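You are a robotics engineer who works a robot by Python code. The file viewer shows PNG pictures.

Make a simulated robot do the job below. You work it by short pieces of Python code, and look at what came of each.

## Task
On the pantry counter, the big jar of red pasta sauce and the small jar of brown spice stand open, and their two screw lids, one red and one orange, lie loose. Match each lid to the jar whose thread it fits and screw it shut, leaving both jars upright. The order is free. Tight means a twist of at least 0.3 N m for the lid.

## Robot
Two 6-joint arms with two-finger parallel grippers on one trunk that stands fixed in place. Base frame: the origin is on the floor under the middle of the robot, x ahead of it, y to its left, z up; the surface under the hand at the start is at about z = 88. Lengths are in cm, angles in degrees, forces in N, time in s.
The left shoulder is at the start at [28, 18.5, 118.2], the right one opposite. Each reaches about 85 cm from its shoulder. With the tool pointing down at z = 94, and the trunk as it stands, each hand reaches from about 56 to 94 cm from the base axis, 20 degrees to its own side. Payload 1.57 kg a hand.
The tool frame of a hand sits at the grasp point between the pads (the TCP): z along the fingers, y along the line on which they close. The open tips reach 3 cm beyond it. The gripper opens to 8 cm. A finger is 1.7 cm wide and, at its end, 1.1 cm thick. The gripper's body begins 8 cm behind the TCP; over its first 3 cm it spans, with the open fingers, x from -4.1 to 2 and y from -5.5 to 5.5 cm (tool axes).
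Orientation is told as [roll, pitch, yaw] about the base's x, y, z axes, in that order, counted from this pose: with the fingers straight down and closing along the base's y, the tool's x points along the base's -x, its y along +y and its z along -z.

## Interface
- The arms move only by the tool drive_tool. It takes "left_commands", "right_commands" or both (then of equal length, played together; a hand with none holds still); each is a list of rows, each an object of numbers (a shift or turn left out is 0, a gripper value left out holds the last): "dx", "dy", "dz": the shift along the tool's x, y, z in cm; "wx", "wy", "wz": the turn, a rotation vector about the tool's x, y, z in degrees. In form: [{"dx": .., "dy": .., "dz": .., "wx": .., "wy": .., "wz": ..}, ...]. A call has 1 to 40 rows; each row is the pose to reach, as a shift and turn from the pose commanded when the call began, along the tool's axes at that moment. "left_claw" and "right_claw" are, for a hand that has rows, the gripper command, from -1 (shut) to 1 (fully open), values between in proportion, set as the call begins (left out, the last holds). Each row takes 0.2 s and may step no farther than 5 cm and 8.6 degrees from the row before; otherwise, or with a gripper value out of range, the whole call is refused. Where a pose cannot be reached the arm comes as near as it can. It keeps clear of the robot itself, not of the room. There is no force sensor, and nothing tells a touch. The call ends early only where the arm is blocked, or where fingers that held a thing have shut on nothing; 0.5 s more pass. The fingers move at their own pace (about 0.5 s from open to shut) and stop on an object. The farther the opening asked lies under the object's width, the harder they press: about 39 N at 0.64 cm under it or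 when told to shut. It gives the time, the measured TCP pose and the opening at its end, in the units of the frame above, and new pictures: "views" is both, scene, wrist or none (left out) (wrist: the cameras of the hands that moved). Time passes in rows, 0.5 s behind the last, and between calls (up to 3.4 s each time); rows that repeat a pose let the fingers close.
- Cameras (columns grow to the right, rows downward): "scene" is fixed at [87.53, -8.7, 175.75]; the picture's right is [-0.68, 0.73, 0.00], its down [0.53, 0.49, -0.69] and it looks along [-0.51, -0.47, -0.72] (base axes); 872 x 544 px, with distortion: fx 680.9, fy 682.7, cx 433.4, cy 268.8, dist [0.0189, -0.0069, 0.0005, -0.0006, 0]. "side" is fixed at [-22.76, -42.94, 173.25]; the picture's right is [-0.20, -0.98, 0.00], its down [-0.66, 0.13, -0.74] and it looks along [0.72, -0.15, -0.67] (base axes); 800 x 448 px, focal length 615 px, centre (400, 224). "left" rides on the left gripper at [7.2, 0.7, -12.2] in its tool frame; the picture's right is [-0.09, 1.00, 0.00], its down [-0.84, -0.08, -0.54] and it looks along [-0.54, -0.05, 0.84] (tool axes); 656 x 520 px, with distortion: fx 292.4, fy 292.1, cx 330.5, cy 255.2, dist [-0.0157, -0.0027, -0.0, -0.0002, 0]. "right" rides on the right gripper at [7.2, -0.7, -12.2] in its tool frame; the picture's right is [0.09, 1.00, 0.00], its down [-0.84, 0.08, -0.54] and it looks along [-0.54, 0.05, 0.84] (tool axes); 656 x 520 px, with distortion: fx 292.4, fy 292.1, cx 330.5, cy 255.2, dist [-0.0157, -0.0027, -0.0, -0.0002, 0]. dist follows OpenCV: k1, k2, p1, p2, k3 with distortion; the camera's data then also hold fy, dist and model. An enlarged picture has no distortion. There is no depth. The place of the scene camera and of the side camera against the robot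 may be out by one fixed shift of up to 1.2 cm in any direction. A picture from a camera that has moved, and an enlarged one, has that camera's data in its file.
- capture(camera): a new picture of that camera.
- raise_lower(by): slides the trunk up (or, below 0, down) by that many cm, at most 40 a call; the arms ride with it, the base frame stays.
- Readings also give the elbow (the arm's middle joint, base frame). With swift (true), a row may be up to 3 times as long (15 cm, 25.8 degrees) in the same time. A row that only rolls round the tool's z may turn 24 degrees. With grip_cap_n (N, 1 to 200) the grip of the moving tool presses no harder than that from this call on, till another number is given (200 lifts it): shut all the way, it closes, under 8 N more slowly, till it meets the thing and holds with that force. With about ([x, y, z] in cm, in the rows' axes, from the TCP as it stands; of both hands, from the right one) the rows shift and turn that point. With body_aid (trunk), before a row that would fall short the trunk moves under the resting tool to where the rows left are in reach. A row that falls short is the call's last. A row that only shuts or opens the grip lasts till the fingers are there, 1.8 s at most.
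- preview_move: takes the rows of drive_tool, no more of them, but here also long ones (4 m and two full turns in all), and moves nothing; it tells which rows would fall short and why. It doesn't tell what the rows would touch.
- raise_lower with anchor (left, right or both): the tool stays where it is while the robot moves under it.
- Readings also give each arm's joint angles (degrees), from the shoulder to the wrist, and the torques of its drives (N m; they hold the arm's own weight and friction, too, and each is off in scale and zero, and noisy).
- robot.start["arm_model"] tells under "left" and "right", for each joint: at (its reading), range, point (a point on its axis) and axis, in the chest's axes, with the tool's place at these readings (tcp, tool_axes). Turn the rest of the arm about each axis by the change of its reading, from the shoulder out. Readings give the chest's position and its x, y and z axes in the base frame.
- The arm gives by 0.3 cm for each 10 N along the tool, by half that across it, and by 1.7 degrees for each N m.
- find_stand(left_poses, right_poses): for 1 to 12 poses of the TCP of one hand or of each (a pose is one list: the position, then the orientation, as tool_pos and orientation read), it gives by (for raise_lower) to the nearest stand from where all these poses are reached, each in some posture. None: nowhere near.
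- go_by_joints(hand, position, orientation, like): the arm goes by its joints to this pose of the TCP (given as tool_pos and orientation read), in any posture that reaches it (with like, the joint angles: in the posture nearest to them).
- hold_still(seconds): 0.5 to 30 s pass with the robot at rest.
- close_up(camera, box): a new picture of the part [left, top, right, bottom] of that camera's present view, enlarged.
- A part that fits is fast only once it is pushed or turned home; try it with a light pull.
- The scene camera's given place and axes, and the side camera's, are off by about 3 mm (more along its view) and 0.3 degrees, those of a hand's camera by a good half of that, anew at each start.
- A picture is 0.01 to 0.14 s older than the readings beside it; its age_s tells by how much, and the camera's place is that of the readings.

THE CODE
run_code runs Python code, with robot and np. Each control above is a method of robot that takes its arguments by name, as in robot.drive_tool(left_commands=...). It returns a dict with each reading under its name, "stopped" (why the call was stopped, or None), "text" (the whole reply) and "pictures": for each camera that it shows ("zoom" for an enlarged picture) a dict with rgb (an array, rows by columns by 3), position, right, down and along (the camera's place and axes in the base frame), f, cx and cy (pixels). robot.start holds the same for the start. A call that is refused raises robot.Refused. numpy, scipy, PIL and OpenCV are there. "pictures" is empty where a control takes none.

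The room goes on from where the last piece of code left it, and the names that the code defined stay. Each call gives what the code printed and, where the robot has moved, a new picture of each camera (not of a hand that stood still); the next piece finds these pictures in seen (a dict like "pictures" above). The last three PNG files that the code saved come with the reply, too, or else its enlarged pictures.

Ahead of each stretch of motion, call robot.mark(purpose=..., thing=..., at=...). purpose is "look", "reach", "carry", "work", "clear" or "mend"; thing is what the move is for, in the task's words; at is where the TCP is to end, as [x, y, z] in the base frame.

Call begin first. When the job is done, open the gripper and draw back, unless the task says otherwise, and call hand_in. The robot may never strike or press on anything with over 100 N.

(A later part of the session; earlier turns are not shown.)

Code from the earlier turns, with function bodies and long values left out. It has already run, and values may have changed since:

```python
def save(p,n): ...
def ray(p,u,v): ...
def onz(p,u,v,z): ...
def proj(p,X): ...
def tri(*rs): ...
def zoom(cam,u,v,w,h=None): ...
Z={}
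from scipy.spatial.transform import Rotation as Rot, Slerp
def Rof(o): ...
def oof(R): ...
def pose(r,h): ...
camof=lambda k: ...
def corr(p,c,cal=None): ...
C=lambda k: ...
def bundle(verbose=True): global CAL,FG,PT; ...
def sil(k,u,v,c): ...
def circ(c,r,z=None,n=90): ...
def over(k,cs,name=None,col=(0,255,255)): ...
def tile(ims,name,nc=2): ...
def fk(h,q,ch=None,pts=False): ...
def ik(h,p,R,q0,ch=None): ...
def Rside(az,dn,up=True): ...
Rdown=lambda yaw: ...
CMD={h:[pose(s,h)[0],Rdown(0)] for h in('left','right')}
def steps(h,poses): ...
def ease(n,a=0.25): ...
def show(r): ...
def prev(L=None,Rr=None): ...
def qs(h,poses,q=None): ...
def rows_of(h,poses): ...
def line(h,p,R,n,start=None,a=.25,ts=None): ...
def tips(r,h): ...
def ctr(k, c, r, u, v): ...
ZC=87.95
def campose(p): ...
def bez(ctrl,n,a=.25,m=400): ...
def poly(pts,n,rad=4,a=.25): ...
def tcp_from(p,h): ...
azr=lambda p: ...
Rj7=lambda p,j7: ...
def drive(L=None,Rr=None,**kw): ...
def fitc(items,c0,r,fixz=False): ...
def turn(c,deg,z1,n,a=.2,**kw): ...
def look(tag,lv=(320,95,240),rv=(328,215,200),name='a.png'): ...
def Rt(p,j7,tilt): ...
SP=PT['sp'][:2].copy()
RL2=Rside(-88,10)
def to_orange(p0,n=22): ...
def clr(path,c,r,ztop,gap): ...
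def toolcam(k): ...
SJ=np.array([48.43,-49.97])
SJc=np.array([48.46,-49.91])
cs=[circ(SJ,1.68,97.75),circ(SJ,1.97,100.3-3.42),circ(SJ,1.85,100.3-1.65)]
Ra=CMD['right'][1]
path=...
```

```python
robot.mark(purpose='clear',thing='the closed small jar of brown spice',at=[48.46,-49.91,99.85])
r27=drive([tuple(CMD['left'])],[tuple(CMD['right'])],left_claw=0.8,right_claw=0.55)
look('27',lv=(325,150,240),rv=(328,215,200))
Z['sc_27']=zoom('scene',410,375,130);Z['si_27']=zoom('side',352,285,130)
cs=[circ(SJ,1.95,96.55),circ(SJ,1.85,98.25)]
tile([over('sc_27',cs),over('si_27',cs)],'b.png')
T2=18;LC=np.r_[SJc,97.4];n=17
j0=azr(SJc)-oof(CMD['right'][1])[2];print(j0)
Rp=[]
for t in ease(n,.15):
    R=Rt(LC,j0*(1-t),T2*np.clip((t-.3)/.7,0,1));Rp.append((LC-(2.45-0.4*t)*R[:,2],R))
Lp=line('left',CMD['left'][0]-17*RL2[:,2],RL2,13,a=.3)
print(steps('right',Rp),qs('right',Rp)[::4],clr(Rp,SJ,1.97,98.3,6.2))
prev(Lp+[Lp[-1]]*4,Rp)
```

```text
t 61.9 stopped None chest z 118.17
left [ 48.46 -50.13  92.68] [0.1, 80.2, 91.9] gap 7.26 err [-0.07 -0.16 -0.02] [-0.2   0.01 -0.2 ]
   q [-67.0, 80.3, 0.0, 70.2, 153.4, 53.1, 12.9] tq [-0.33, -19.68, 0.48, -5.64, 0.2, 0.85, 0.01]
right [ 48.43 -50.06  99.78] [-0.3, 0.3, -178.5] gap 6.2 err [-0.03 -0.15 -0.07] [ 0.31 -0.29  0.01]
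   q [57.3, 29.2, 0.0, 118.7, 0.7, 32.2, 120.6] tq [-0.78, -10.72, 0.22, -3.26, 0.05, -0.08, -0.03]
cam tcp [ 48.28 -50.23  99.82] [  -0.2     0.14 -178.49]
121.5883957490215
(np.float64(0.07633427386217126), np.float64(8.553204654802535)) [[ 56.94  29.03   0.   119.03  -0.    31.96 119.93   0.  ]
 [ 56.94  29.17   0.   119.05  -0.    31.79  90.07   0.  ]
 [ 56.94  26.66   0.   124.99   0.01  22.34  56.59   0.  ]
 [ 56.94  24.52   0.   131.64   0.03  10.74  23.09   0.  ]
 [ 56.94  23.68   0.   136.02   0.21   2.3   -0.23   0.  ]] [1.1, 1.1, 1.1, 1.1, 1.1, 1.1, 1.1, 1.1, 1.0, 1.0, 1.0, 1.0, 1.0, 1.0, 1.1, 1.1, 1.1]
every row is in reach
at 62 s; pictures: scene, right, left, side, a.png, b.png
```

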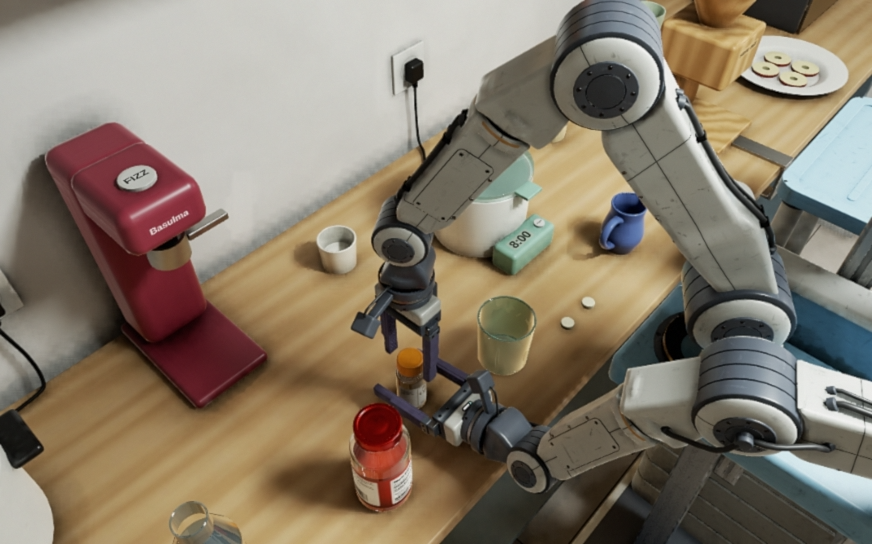

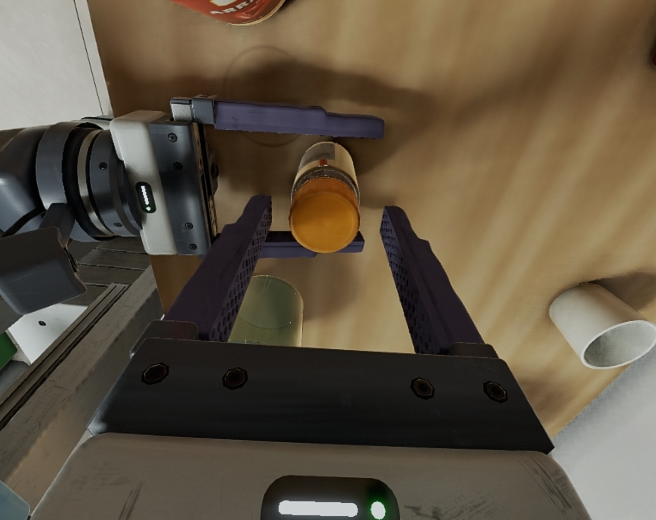

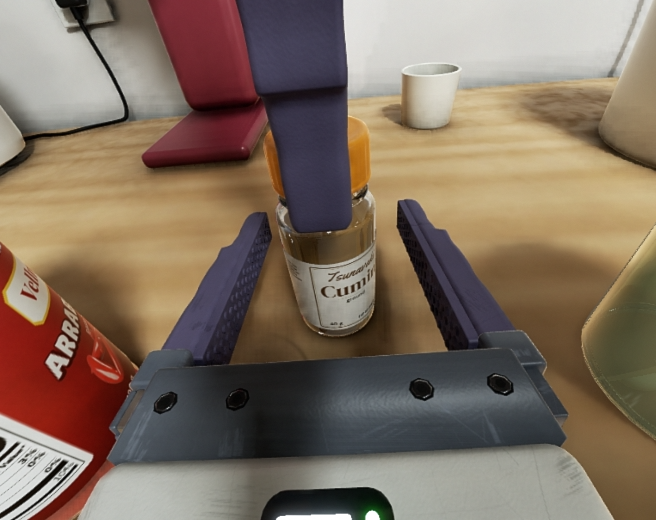

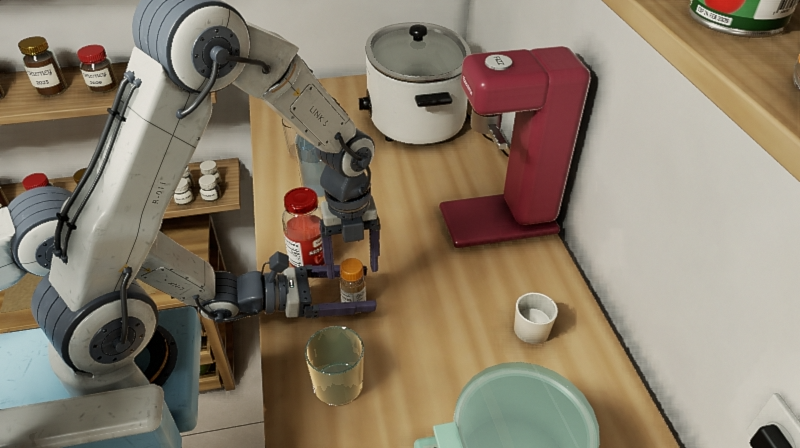

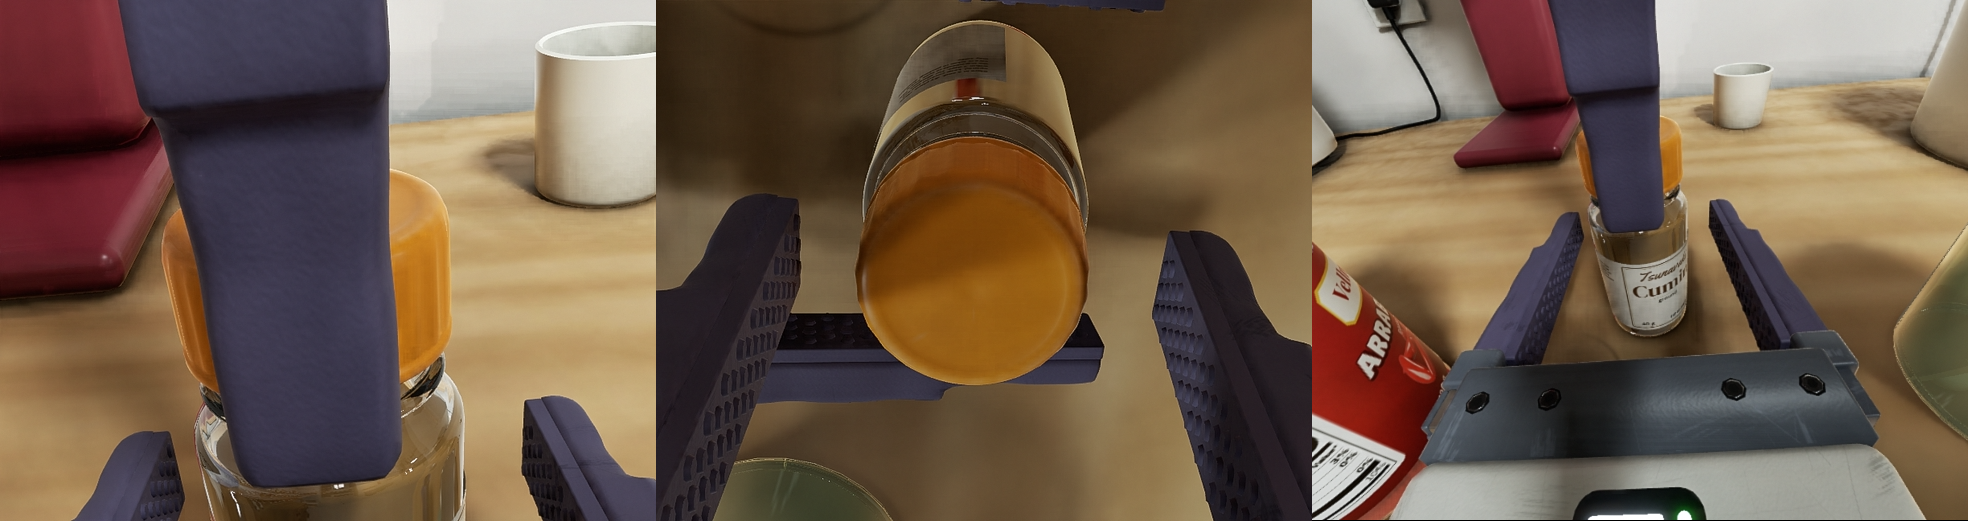

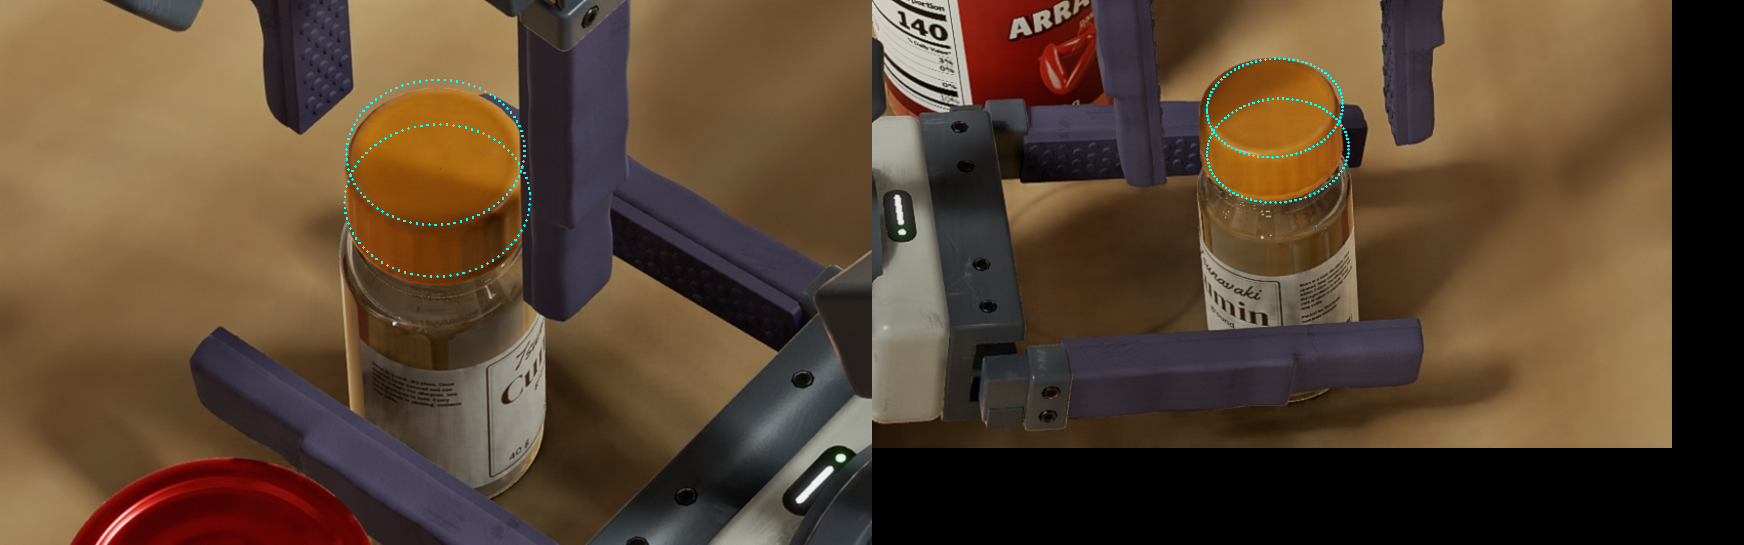

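```python
T2=17.5;LC0=np.r_[SJc,97.4];LC=np.array([48.56,-49.8,97.4]);n=18
Rp=[]
for t in ease(n,.15):
    c=LC0+(LC-LC0)*t;R=Rt(c,j0*(1-t),T2*np.clip((t-.3)/.7,0,1));Rp.append((c-(2.45-0.45*t)*R[:,2],R))
LE=np.r_[SP,97.4]
cps=poly([LC,LC+[0,0,6.5],LE+[0,1.2,9.5],LE],21,rad=[4,3.5],a=.28)
Cp=[(c-2.0*Rt(c,0,T2)[:,2],Rt(c,0,T2)) for c in cps]
print(qs('right',Rp+Cp)[17::3]);prev(None,Rp+Cp)
print('cup clearance',[round(float(np.hypot(max(0,np.linalg.norm(c[:2]-PT['cup'][:2])-3.7-2.2),max(0,c[2]-9.45-94.1))),1) for c in cps])
robot.mark(purpose='reach',thing='the closed small jar of brown spice, to put it back',at=[float(v) for v in Rp[-1][0]])
r28=drive(Lp,Rp,quiet=True)
r29=drive(None,[tuple(CMD['right'])],right_claw=-1,grip_cap_n=28)
look('29',lv=(330,160,200),rv=(328,200,260))
```

```text
[[ 56.72  23.82   0.   135.64   0.15   3.05  -0.18   0.  ]
 [ 56.72  19.03   0.   134.89   0.05   8.59  -0.07   0.  ]
 [ 63.91  16.2    0.   126.57   0.02  19.74  -0.04   0.  ]
 [ 74.52  24.42   0.   110.72   0.01  27.38  -0.02   0.  ]
 [ 82.25  35.42   0.    89.17   0.    37.91  -0.02   0.  ]
 [ 87.94  51.63   0.    56.71  -0.    54.17  -0.01   0.  ]
 [ 89.08  63.8    0.    45.04  -0.    53.67  -0.01   0.  ]
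 [ 89.09  66.9    0.    43.93  -0.    51.68  -0.01   0.  ]]
every row is in reach
cup clearance [25.5, 25.5, 25.5, 25.0, 23.1, 19.8, 16.4, 12.9, 9.6, 6.4, 3.5, 2.4, 2.6, 2.9, 3.5, 4.1, 4.3, 4.5, 4.6, 4.7, 4.7]
t 67.3 stopped None chest z 118.18
left [ 47.85 -33.28  95.61] [-0.1, 80.1, 91.8] gap 7.26 err [-0.1  -0.04 -0.04] [-0.1  -0.02 -0.1 ]
   q [-57.2, 65.5, 0.0, 113.8, 149.1, 79.5, 0.4] tq [-0.12, -15.33, 0.53, -1.73, -0.02, 0.81, 0.07]
right [ 48.24 -49.36  99.21] [0.2, -17.5, -56.7] gap 3.79 err [ 0.01 -0.06 -0.1 ] [ 0.1  -0.16  0.06]
   q [57.0, 24.0, 0.0, 135.7, 5.4, 2.8, -5.6] tq [-0.34, -8.59, 0.22, -2.87, -0.03, -0.23, -0.01]
cam tcp [ 48.3  -49.48  99.25] [  0.24 -17.67 -56.63]
at 67 s; pictures: scene, right, left, side, a.png
```

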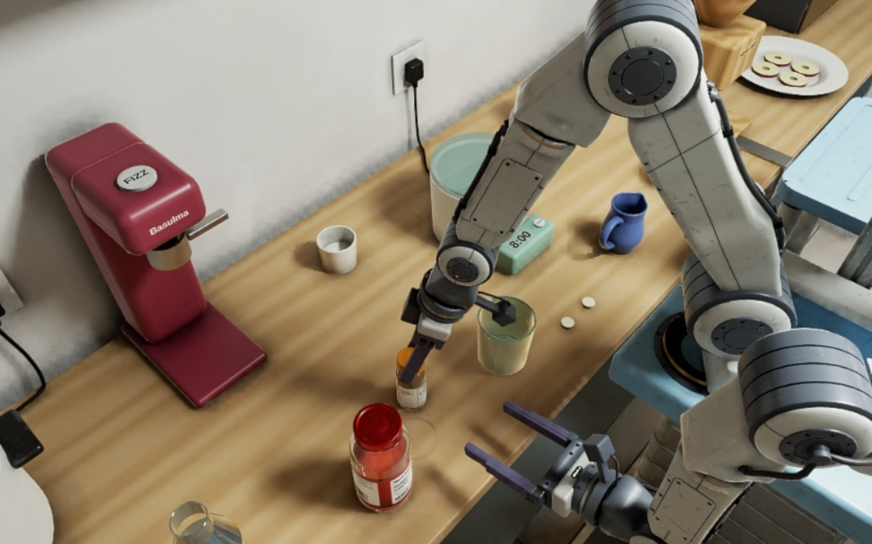

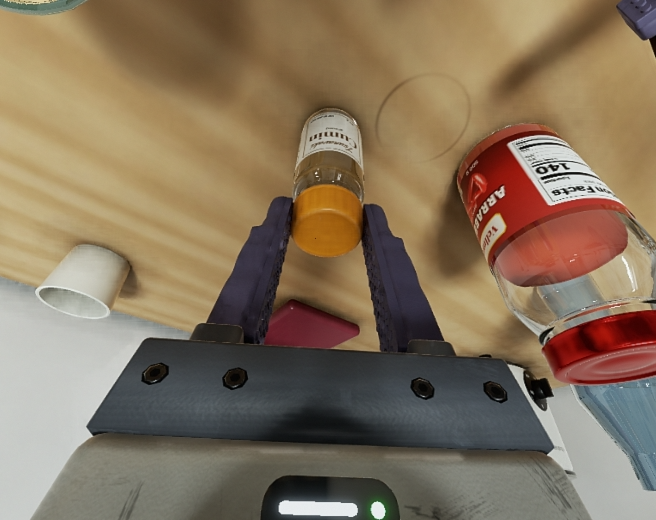

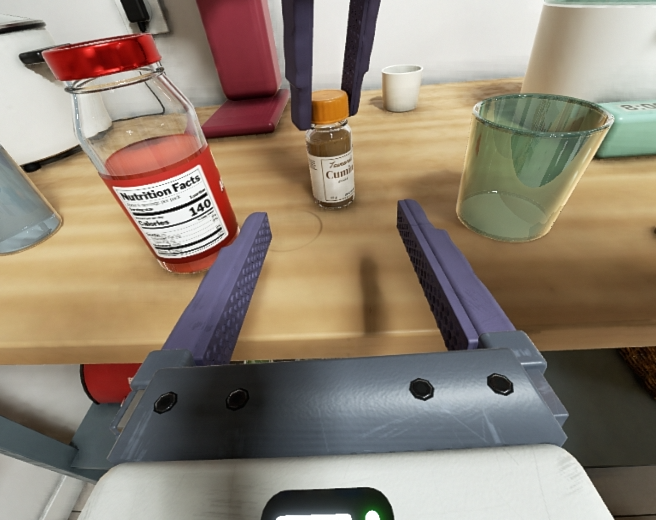

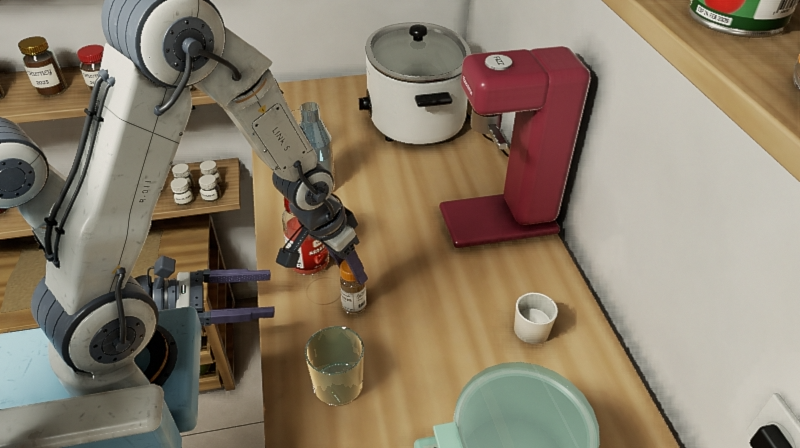

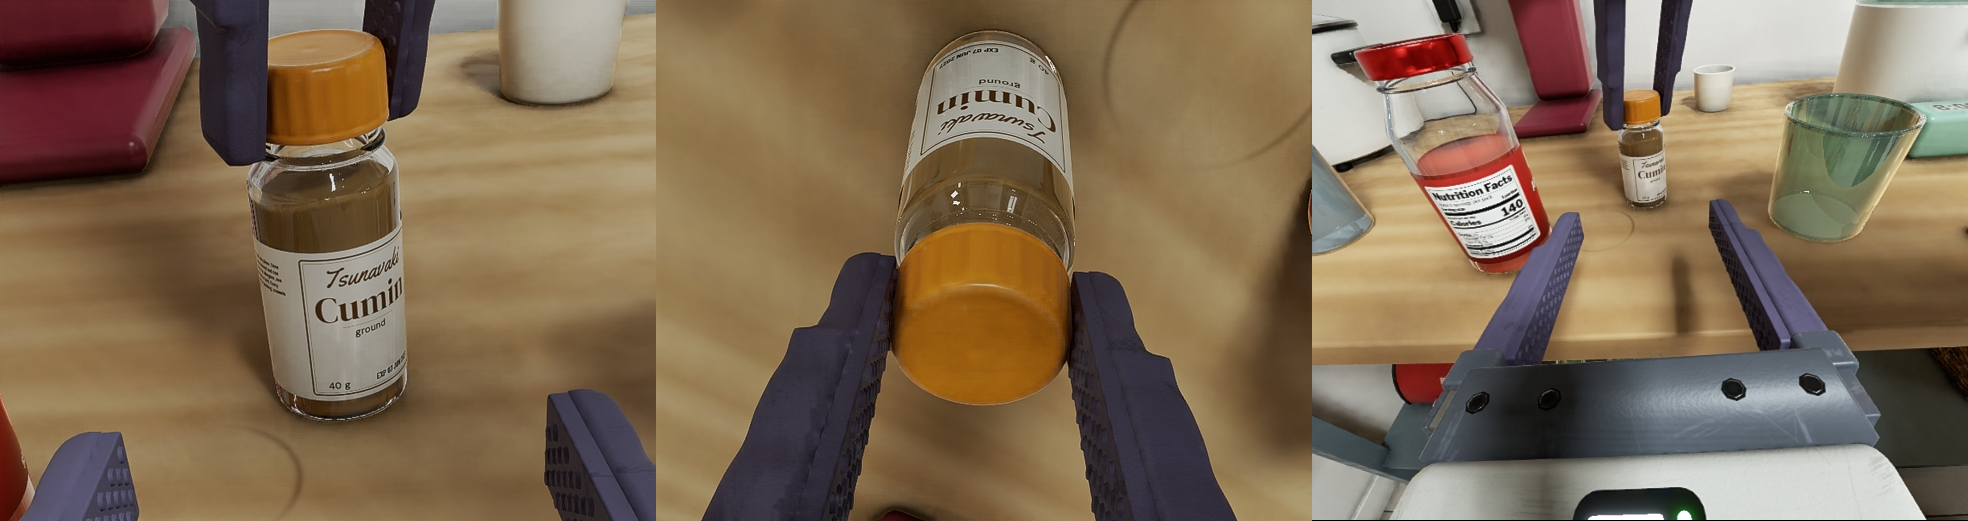

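```python
robot.mark(purpose='carry',thing='the closed small jar of brown spice, back to its place',at=[float(v) for v in Cp[-1][0]])
r30=drive(None,Cp)
Z['r_30']=zoom('right',328,200,260);Z['si_30']=zoom('side',580,340,133);Z['sc_30']=zoom('scene',344,205,145)
cs=[circ(SP,2.0,ZC)]
tile([over('si_sp',cs),over('si_30',cs),over('sc_sp',cs),over('sc_30',cs)],'a.png');tile([over('r_29',[]),over('r_30',[])],'b.png')
```

```text
t 71.8 stopped None chest z 118.18
left [ 47.85 -33.29  95.61] [-0.1, 80.1, 91.8] gap 7.26 err [-0.1  -0.05 -0.04] [-0.1  -0.02 -0.1 ]
   q [-57.2, 65.5, 0.0, 113.8, 149.1, 79.5, 0.4] tq [-0.32, -15.63, 0.17, -2.35, -0.05, 0.84, 0.06]
right [ 29.05 -85.33  99.19] [0.2, -17.7, -88.9] gap 3.82 err [-0.03  0.05 -0.12] [-0.2  -0.19  0.24]
   q [89.2, 66.9, 0.0, 44.2, 0.5, 51.3, -0.6] tq [-0.3, -17.87, 0.15, -5.11, 0.01, -0.31, -0.06]
at 72 s; pictures: scene, right, side, a.png, b.png
```

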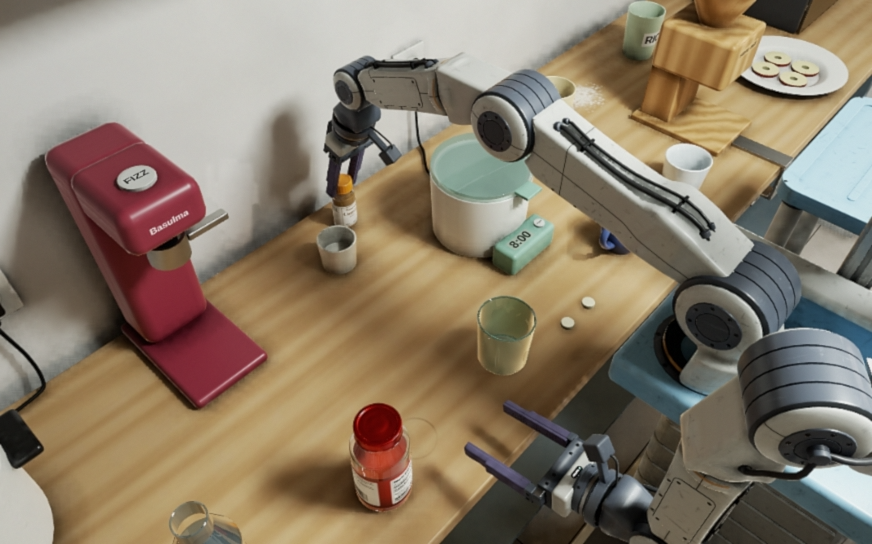

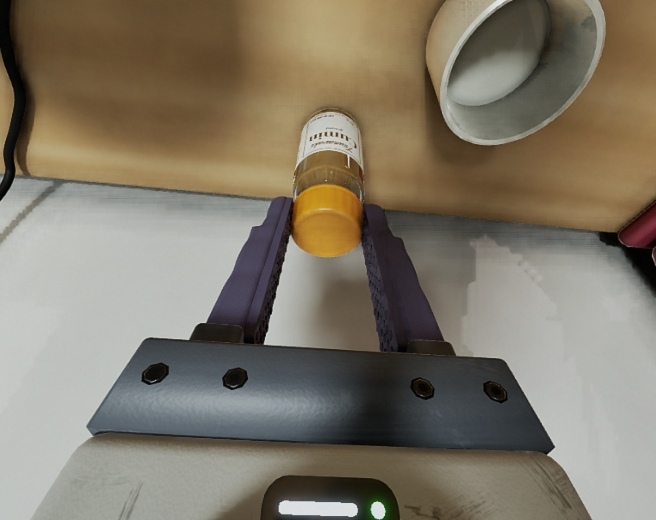

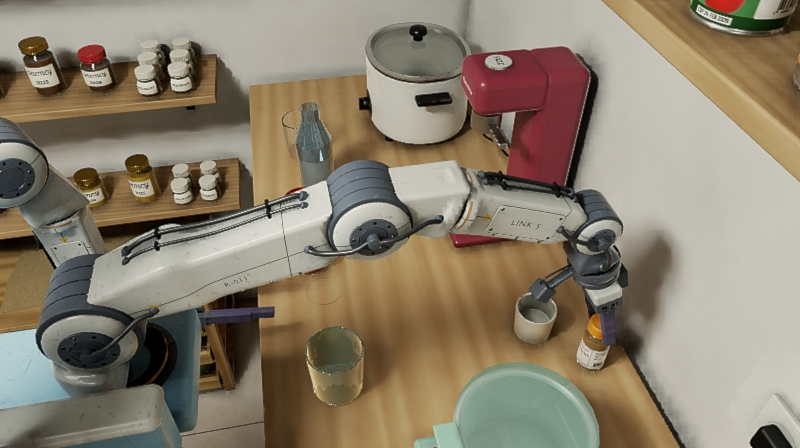

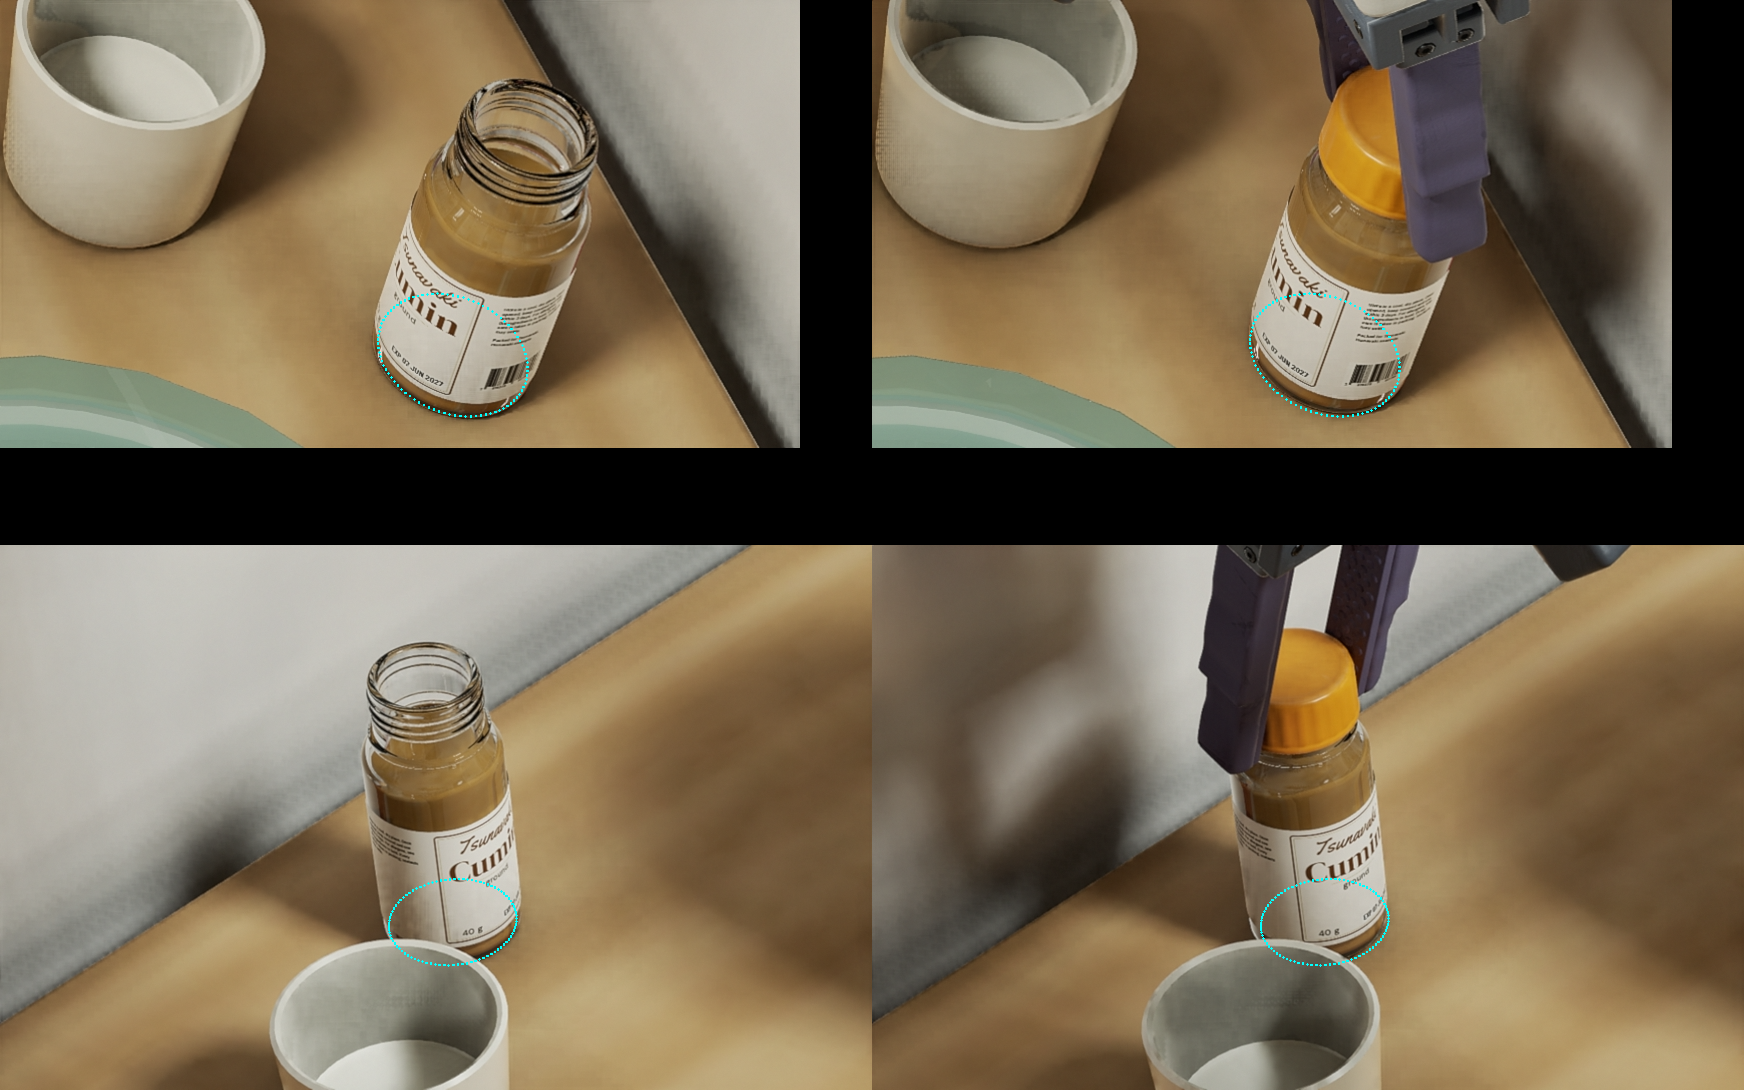

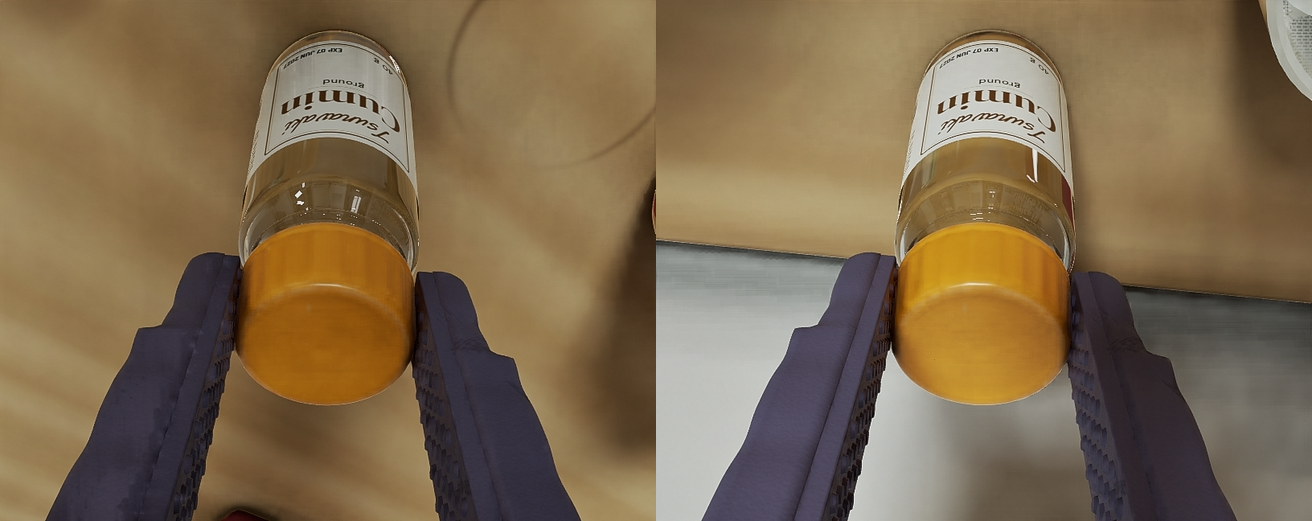

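```python
p0,Ra=CMD['right'];pe=np.array([29.0,-74.0,116.0])
robot.mark(purpose='clear',thing='the closed small jar of brown spice',at=[float(v) for v in pe])
r31=drive(None,[tuple(CMD['right'])],right_claw=1,quiet=True)
r32=drive(None,[(p,Ra) for p in poly([p0,p0-10*Ra[:,2],pe],9,rad=[5],a=.3)])
Z['si_32']=zoom('side',580,340,133);Z['sc_32']=zoom('scene',344,205,145);Z['si_32b']=zoom('side',320,230,170);Z['l_32']=zoom('left',130,110,260)
tile([over(k,[]) for k in('si_32','sc_32','si_32b','l_32')],'a.png')
```

```text
t 75.1 stopped None chest z 118.18
left [ 47.85 -33.28  95.61] [-0.1, 80.1, 91.7] gap 7.26 err [-0.1  -0.04 -0.04] [-0.1  -0.02 -0.2 ]
   q [-57.2, 65.5, 0.0, 113.8, 149.1, 79.5, 0.4] tq [0.24, -15.84, 0.14, -2.23, -0.03, 0.86, 0.03]
right [ 28.85 -74.14 115.84] [0.1, -17.7, -88.9] gap 7.98 err [-0.15 -0.14 -0.16] [-0.2  -0.1   0.21]
   q [89.2, 31.5, 0.0, 79.2, 0.4, 51.5, -0.5] tq [-0.64, -13.2, 0.43, -5.93, 0.01, -0.18, -0.03]
at 75 s; pictures: scene, right, side, a.png
```

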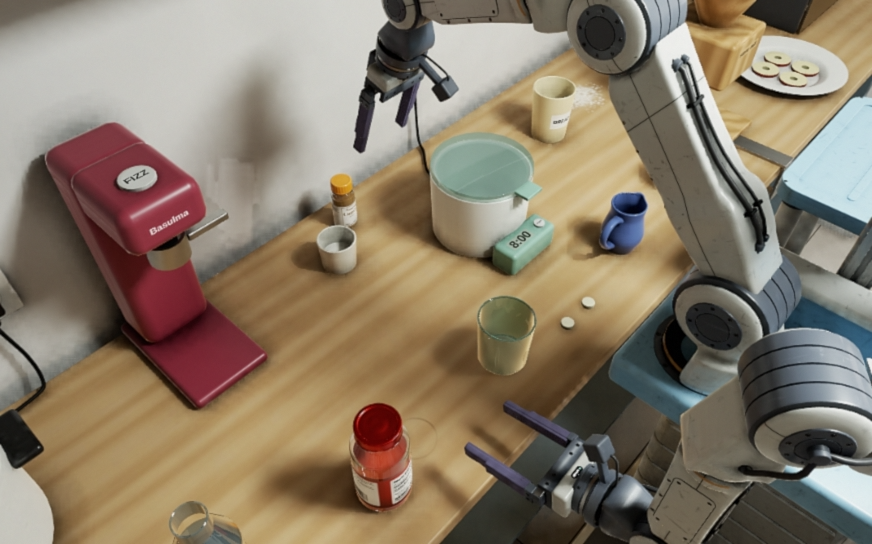

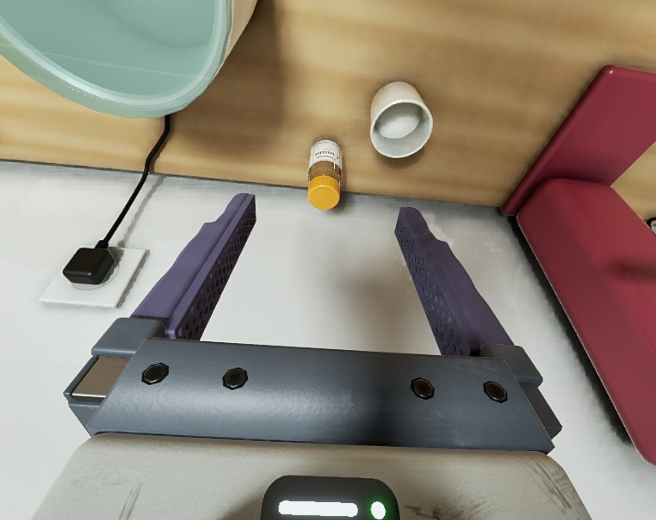

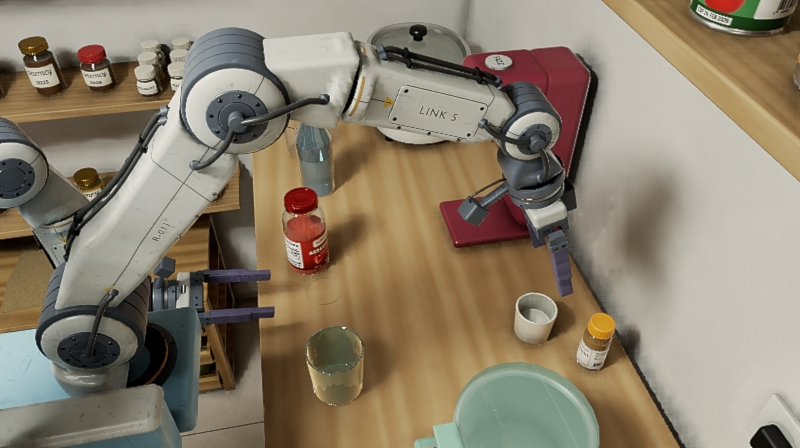

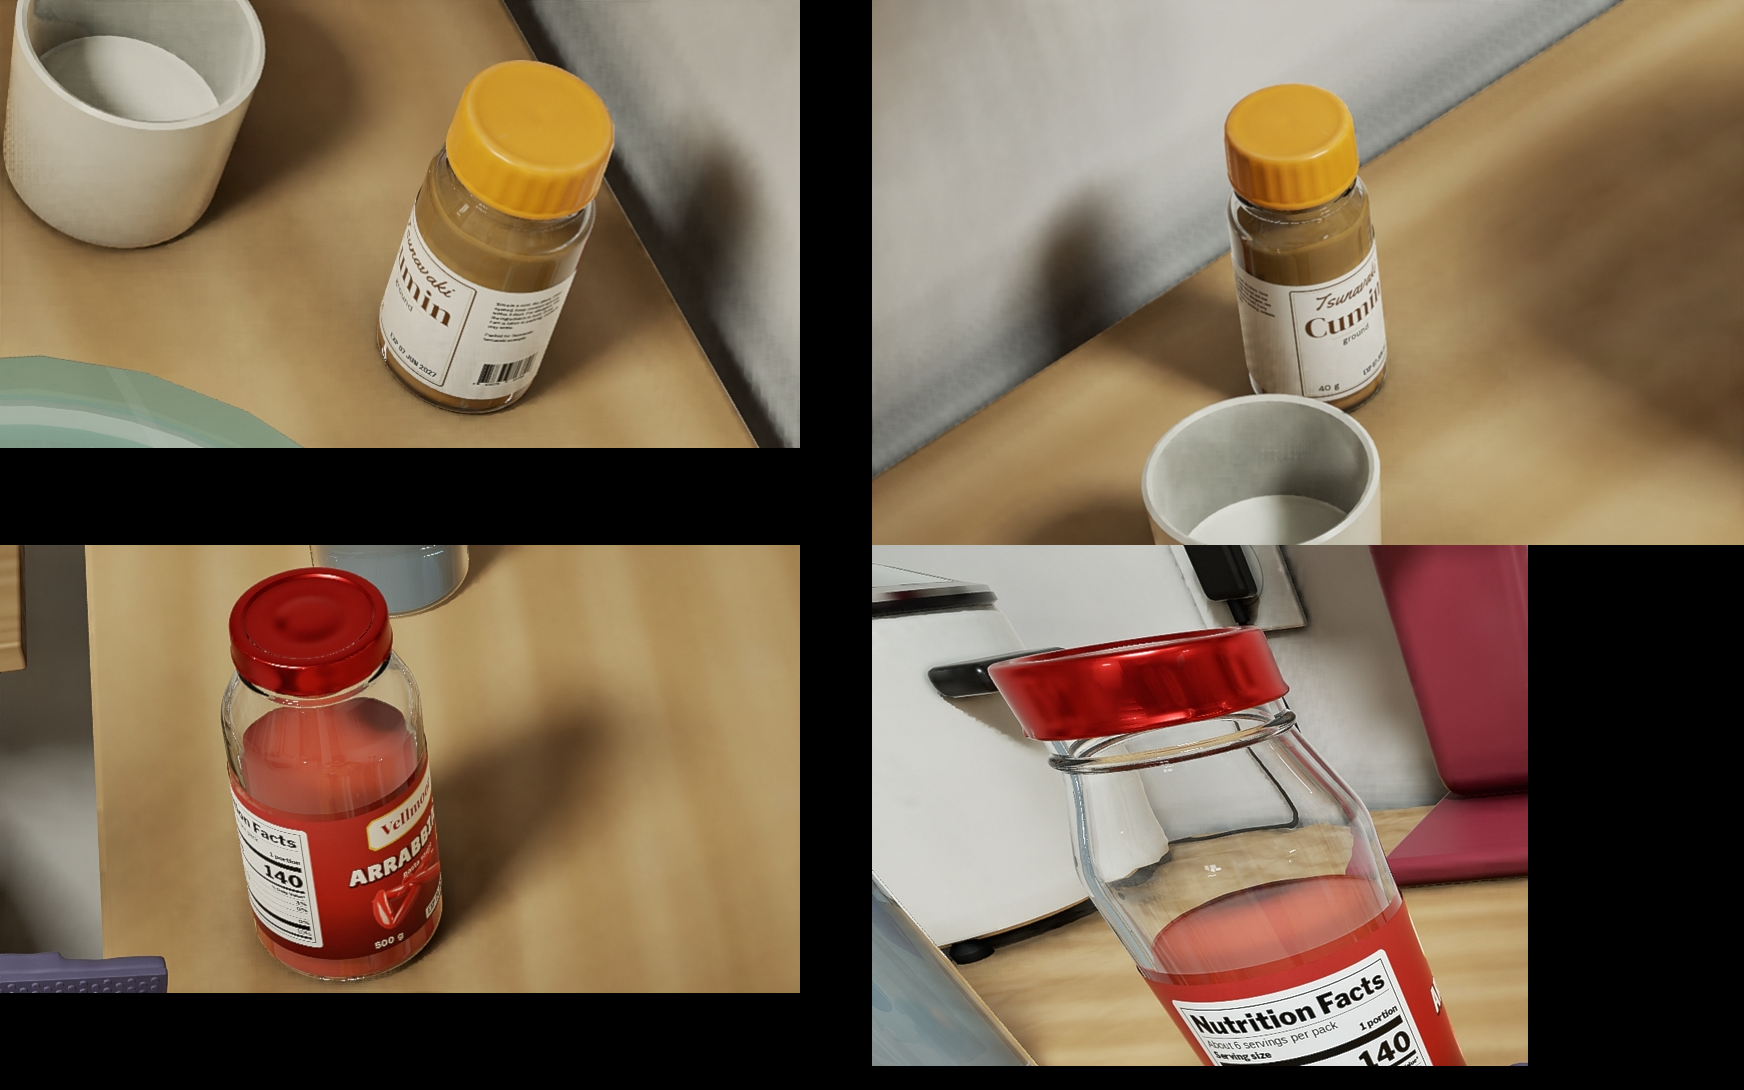

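Request:
hand_in()

```text
Handed in.
```

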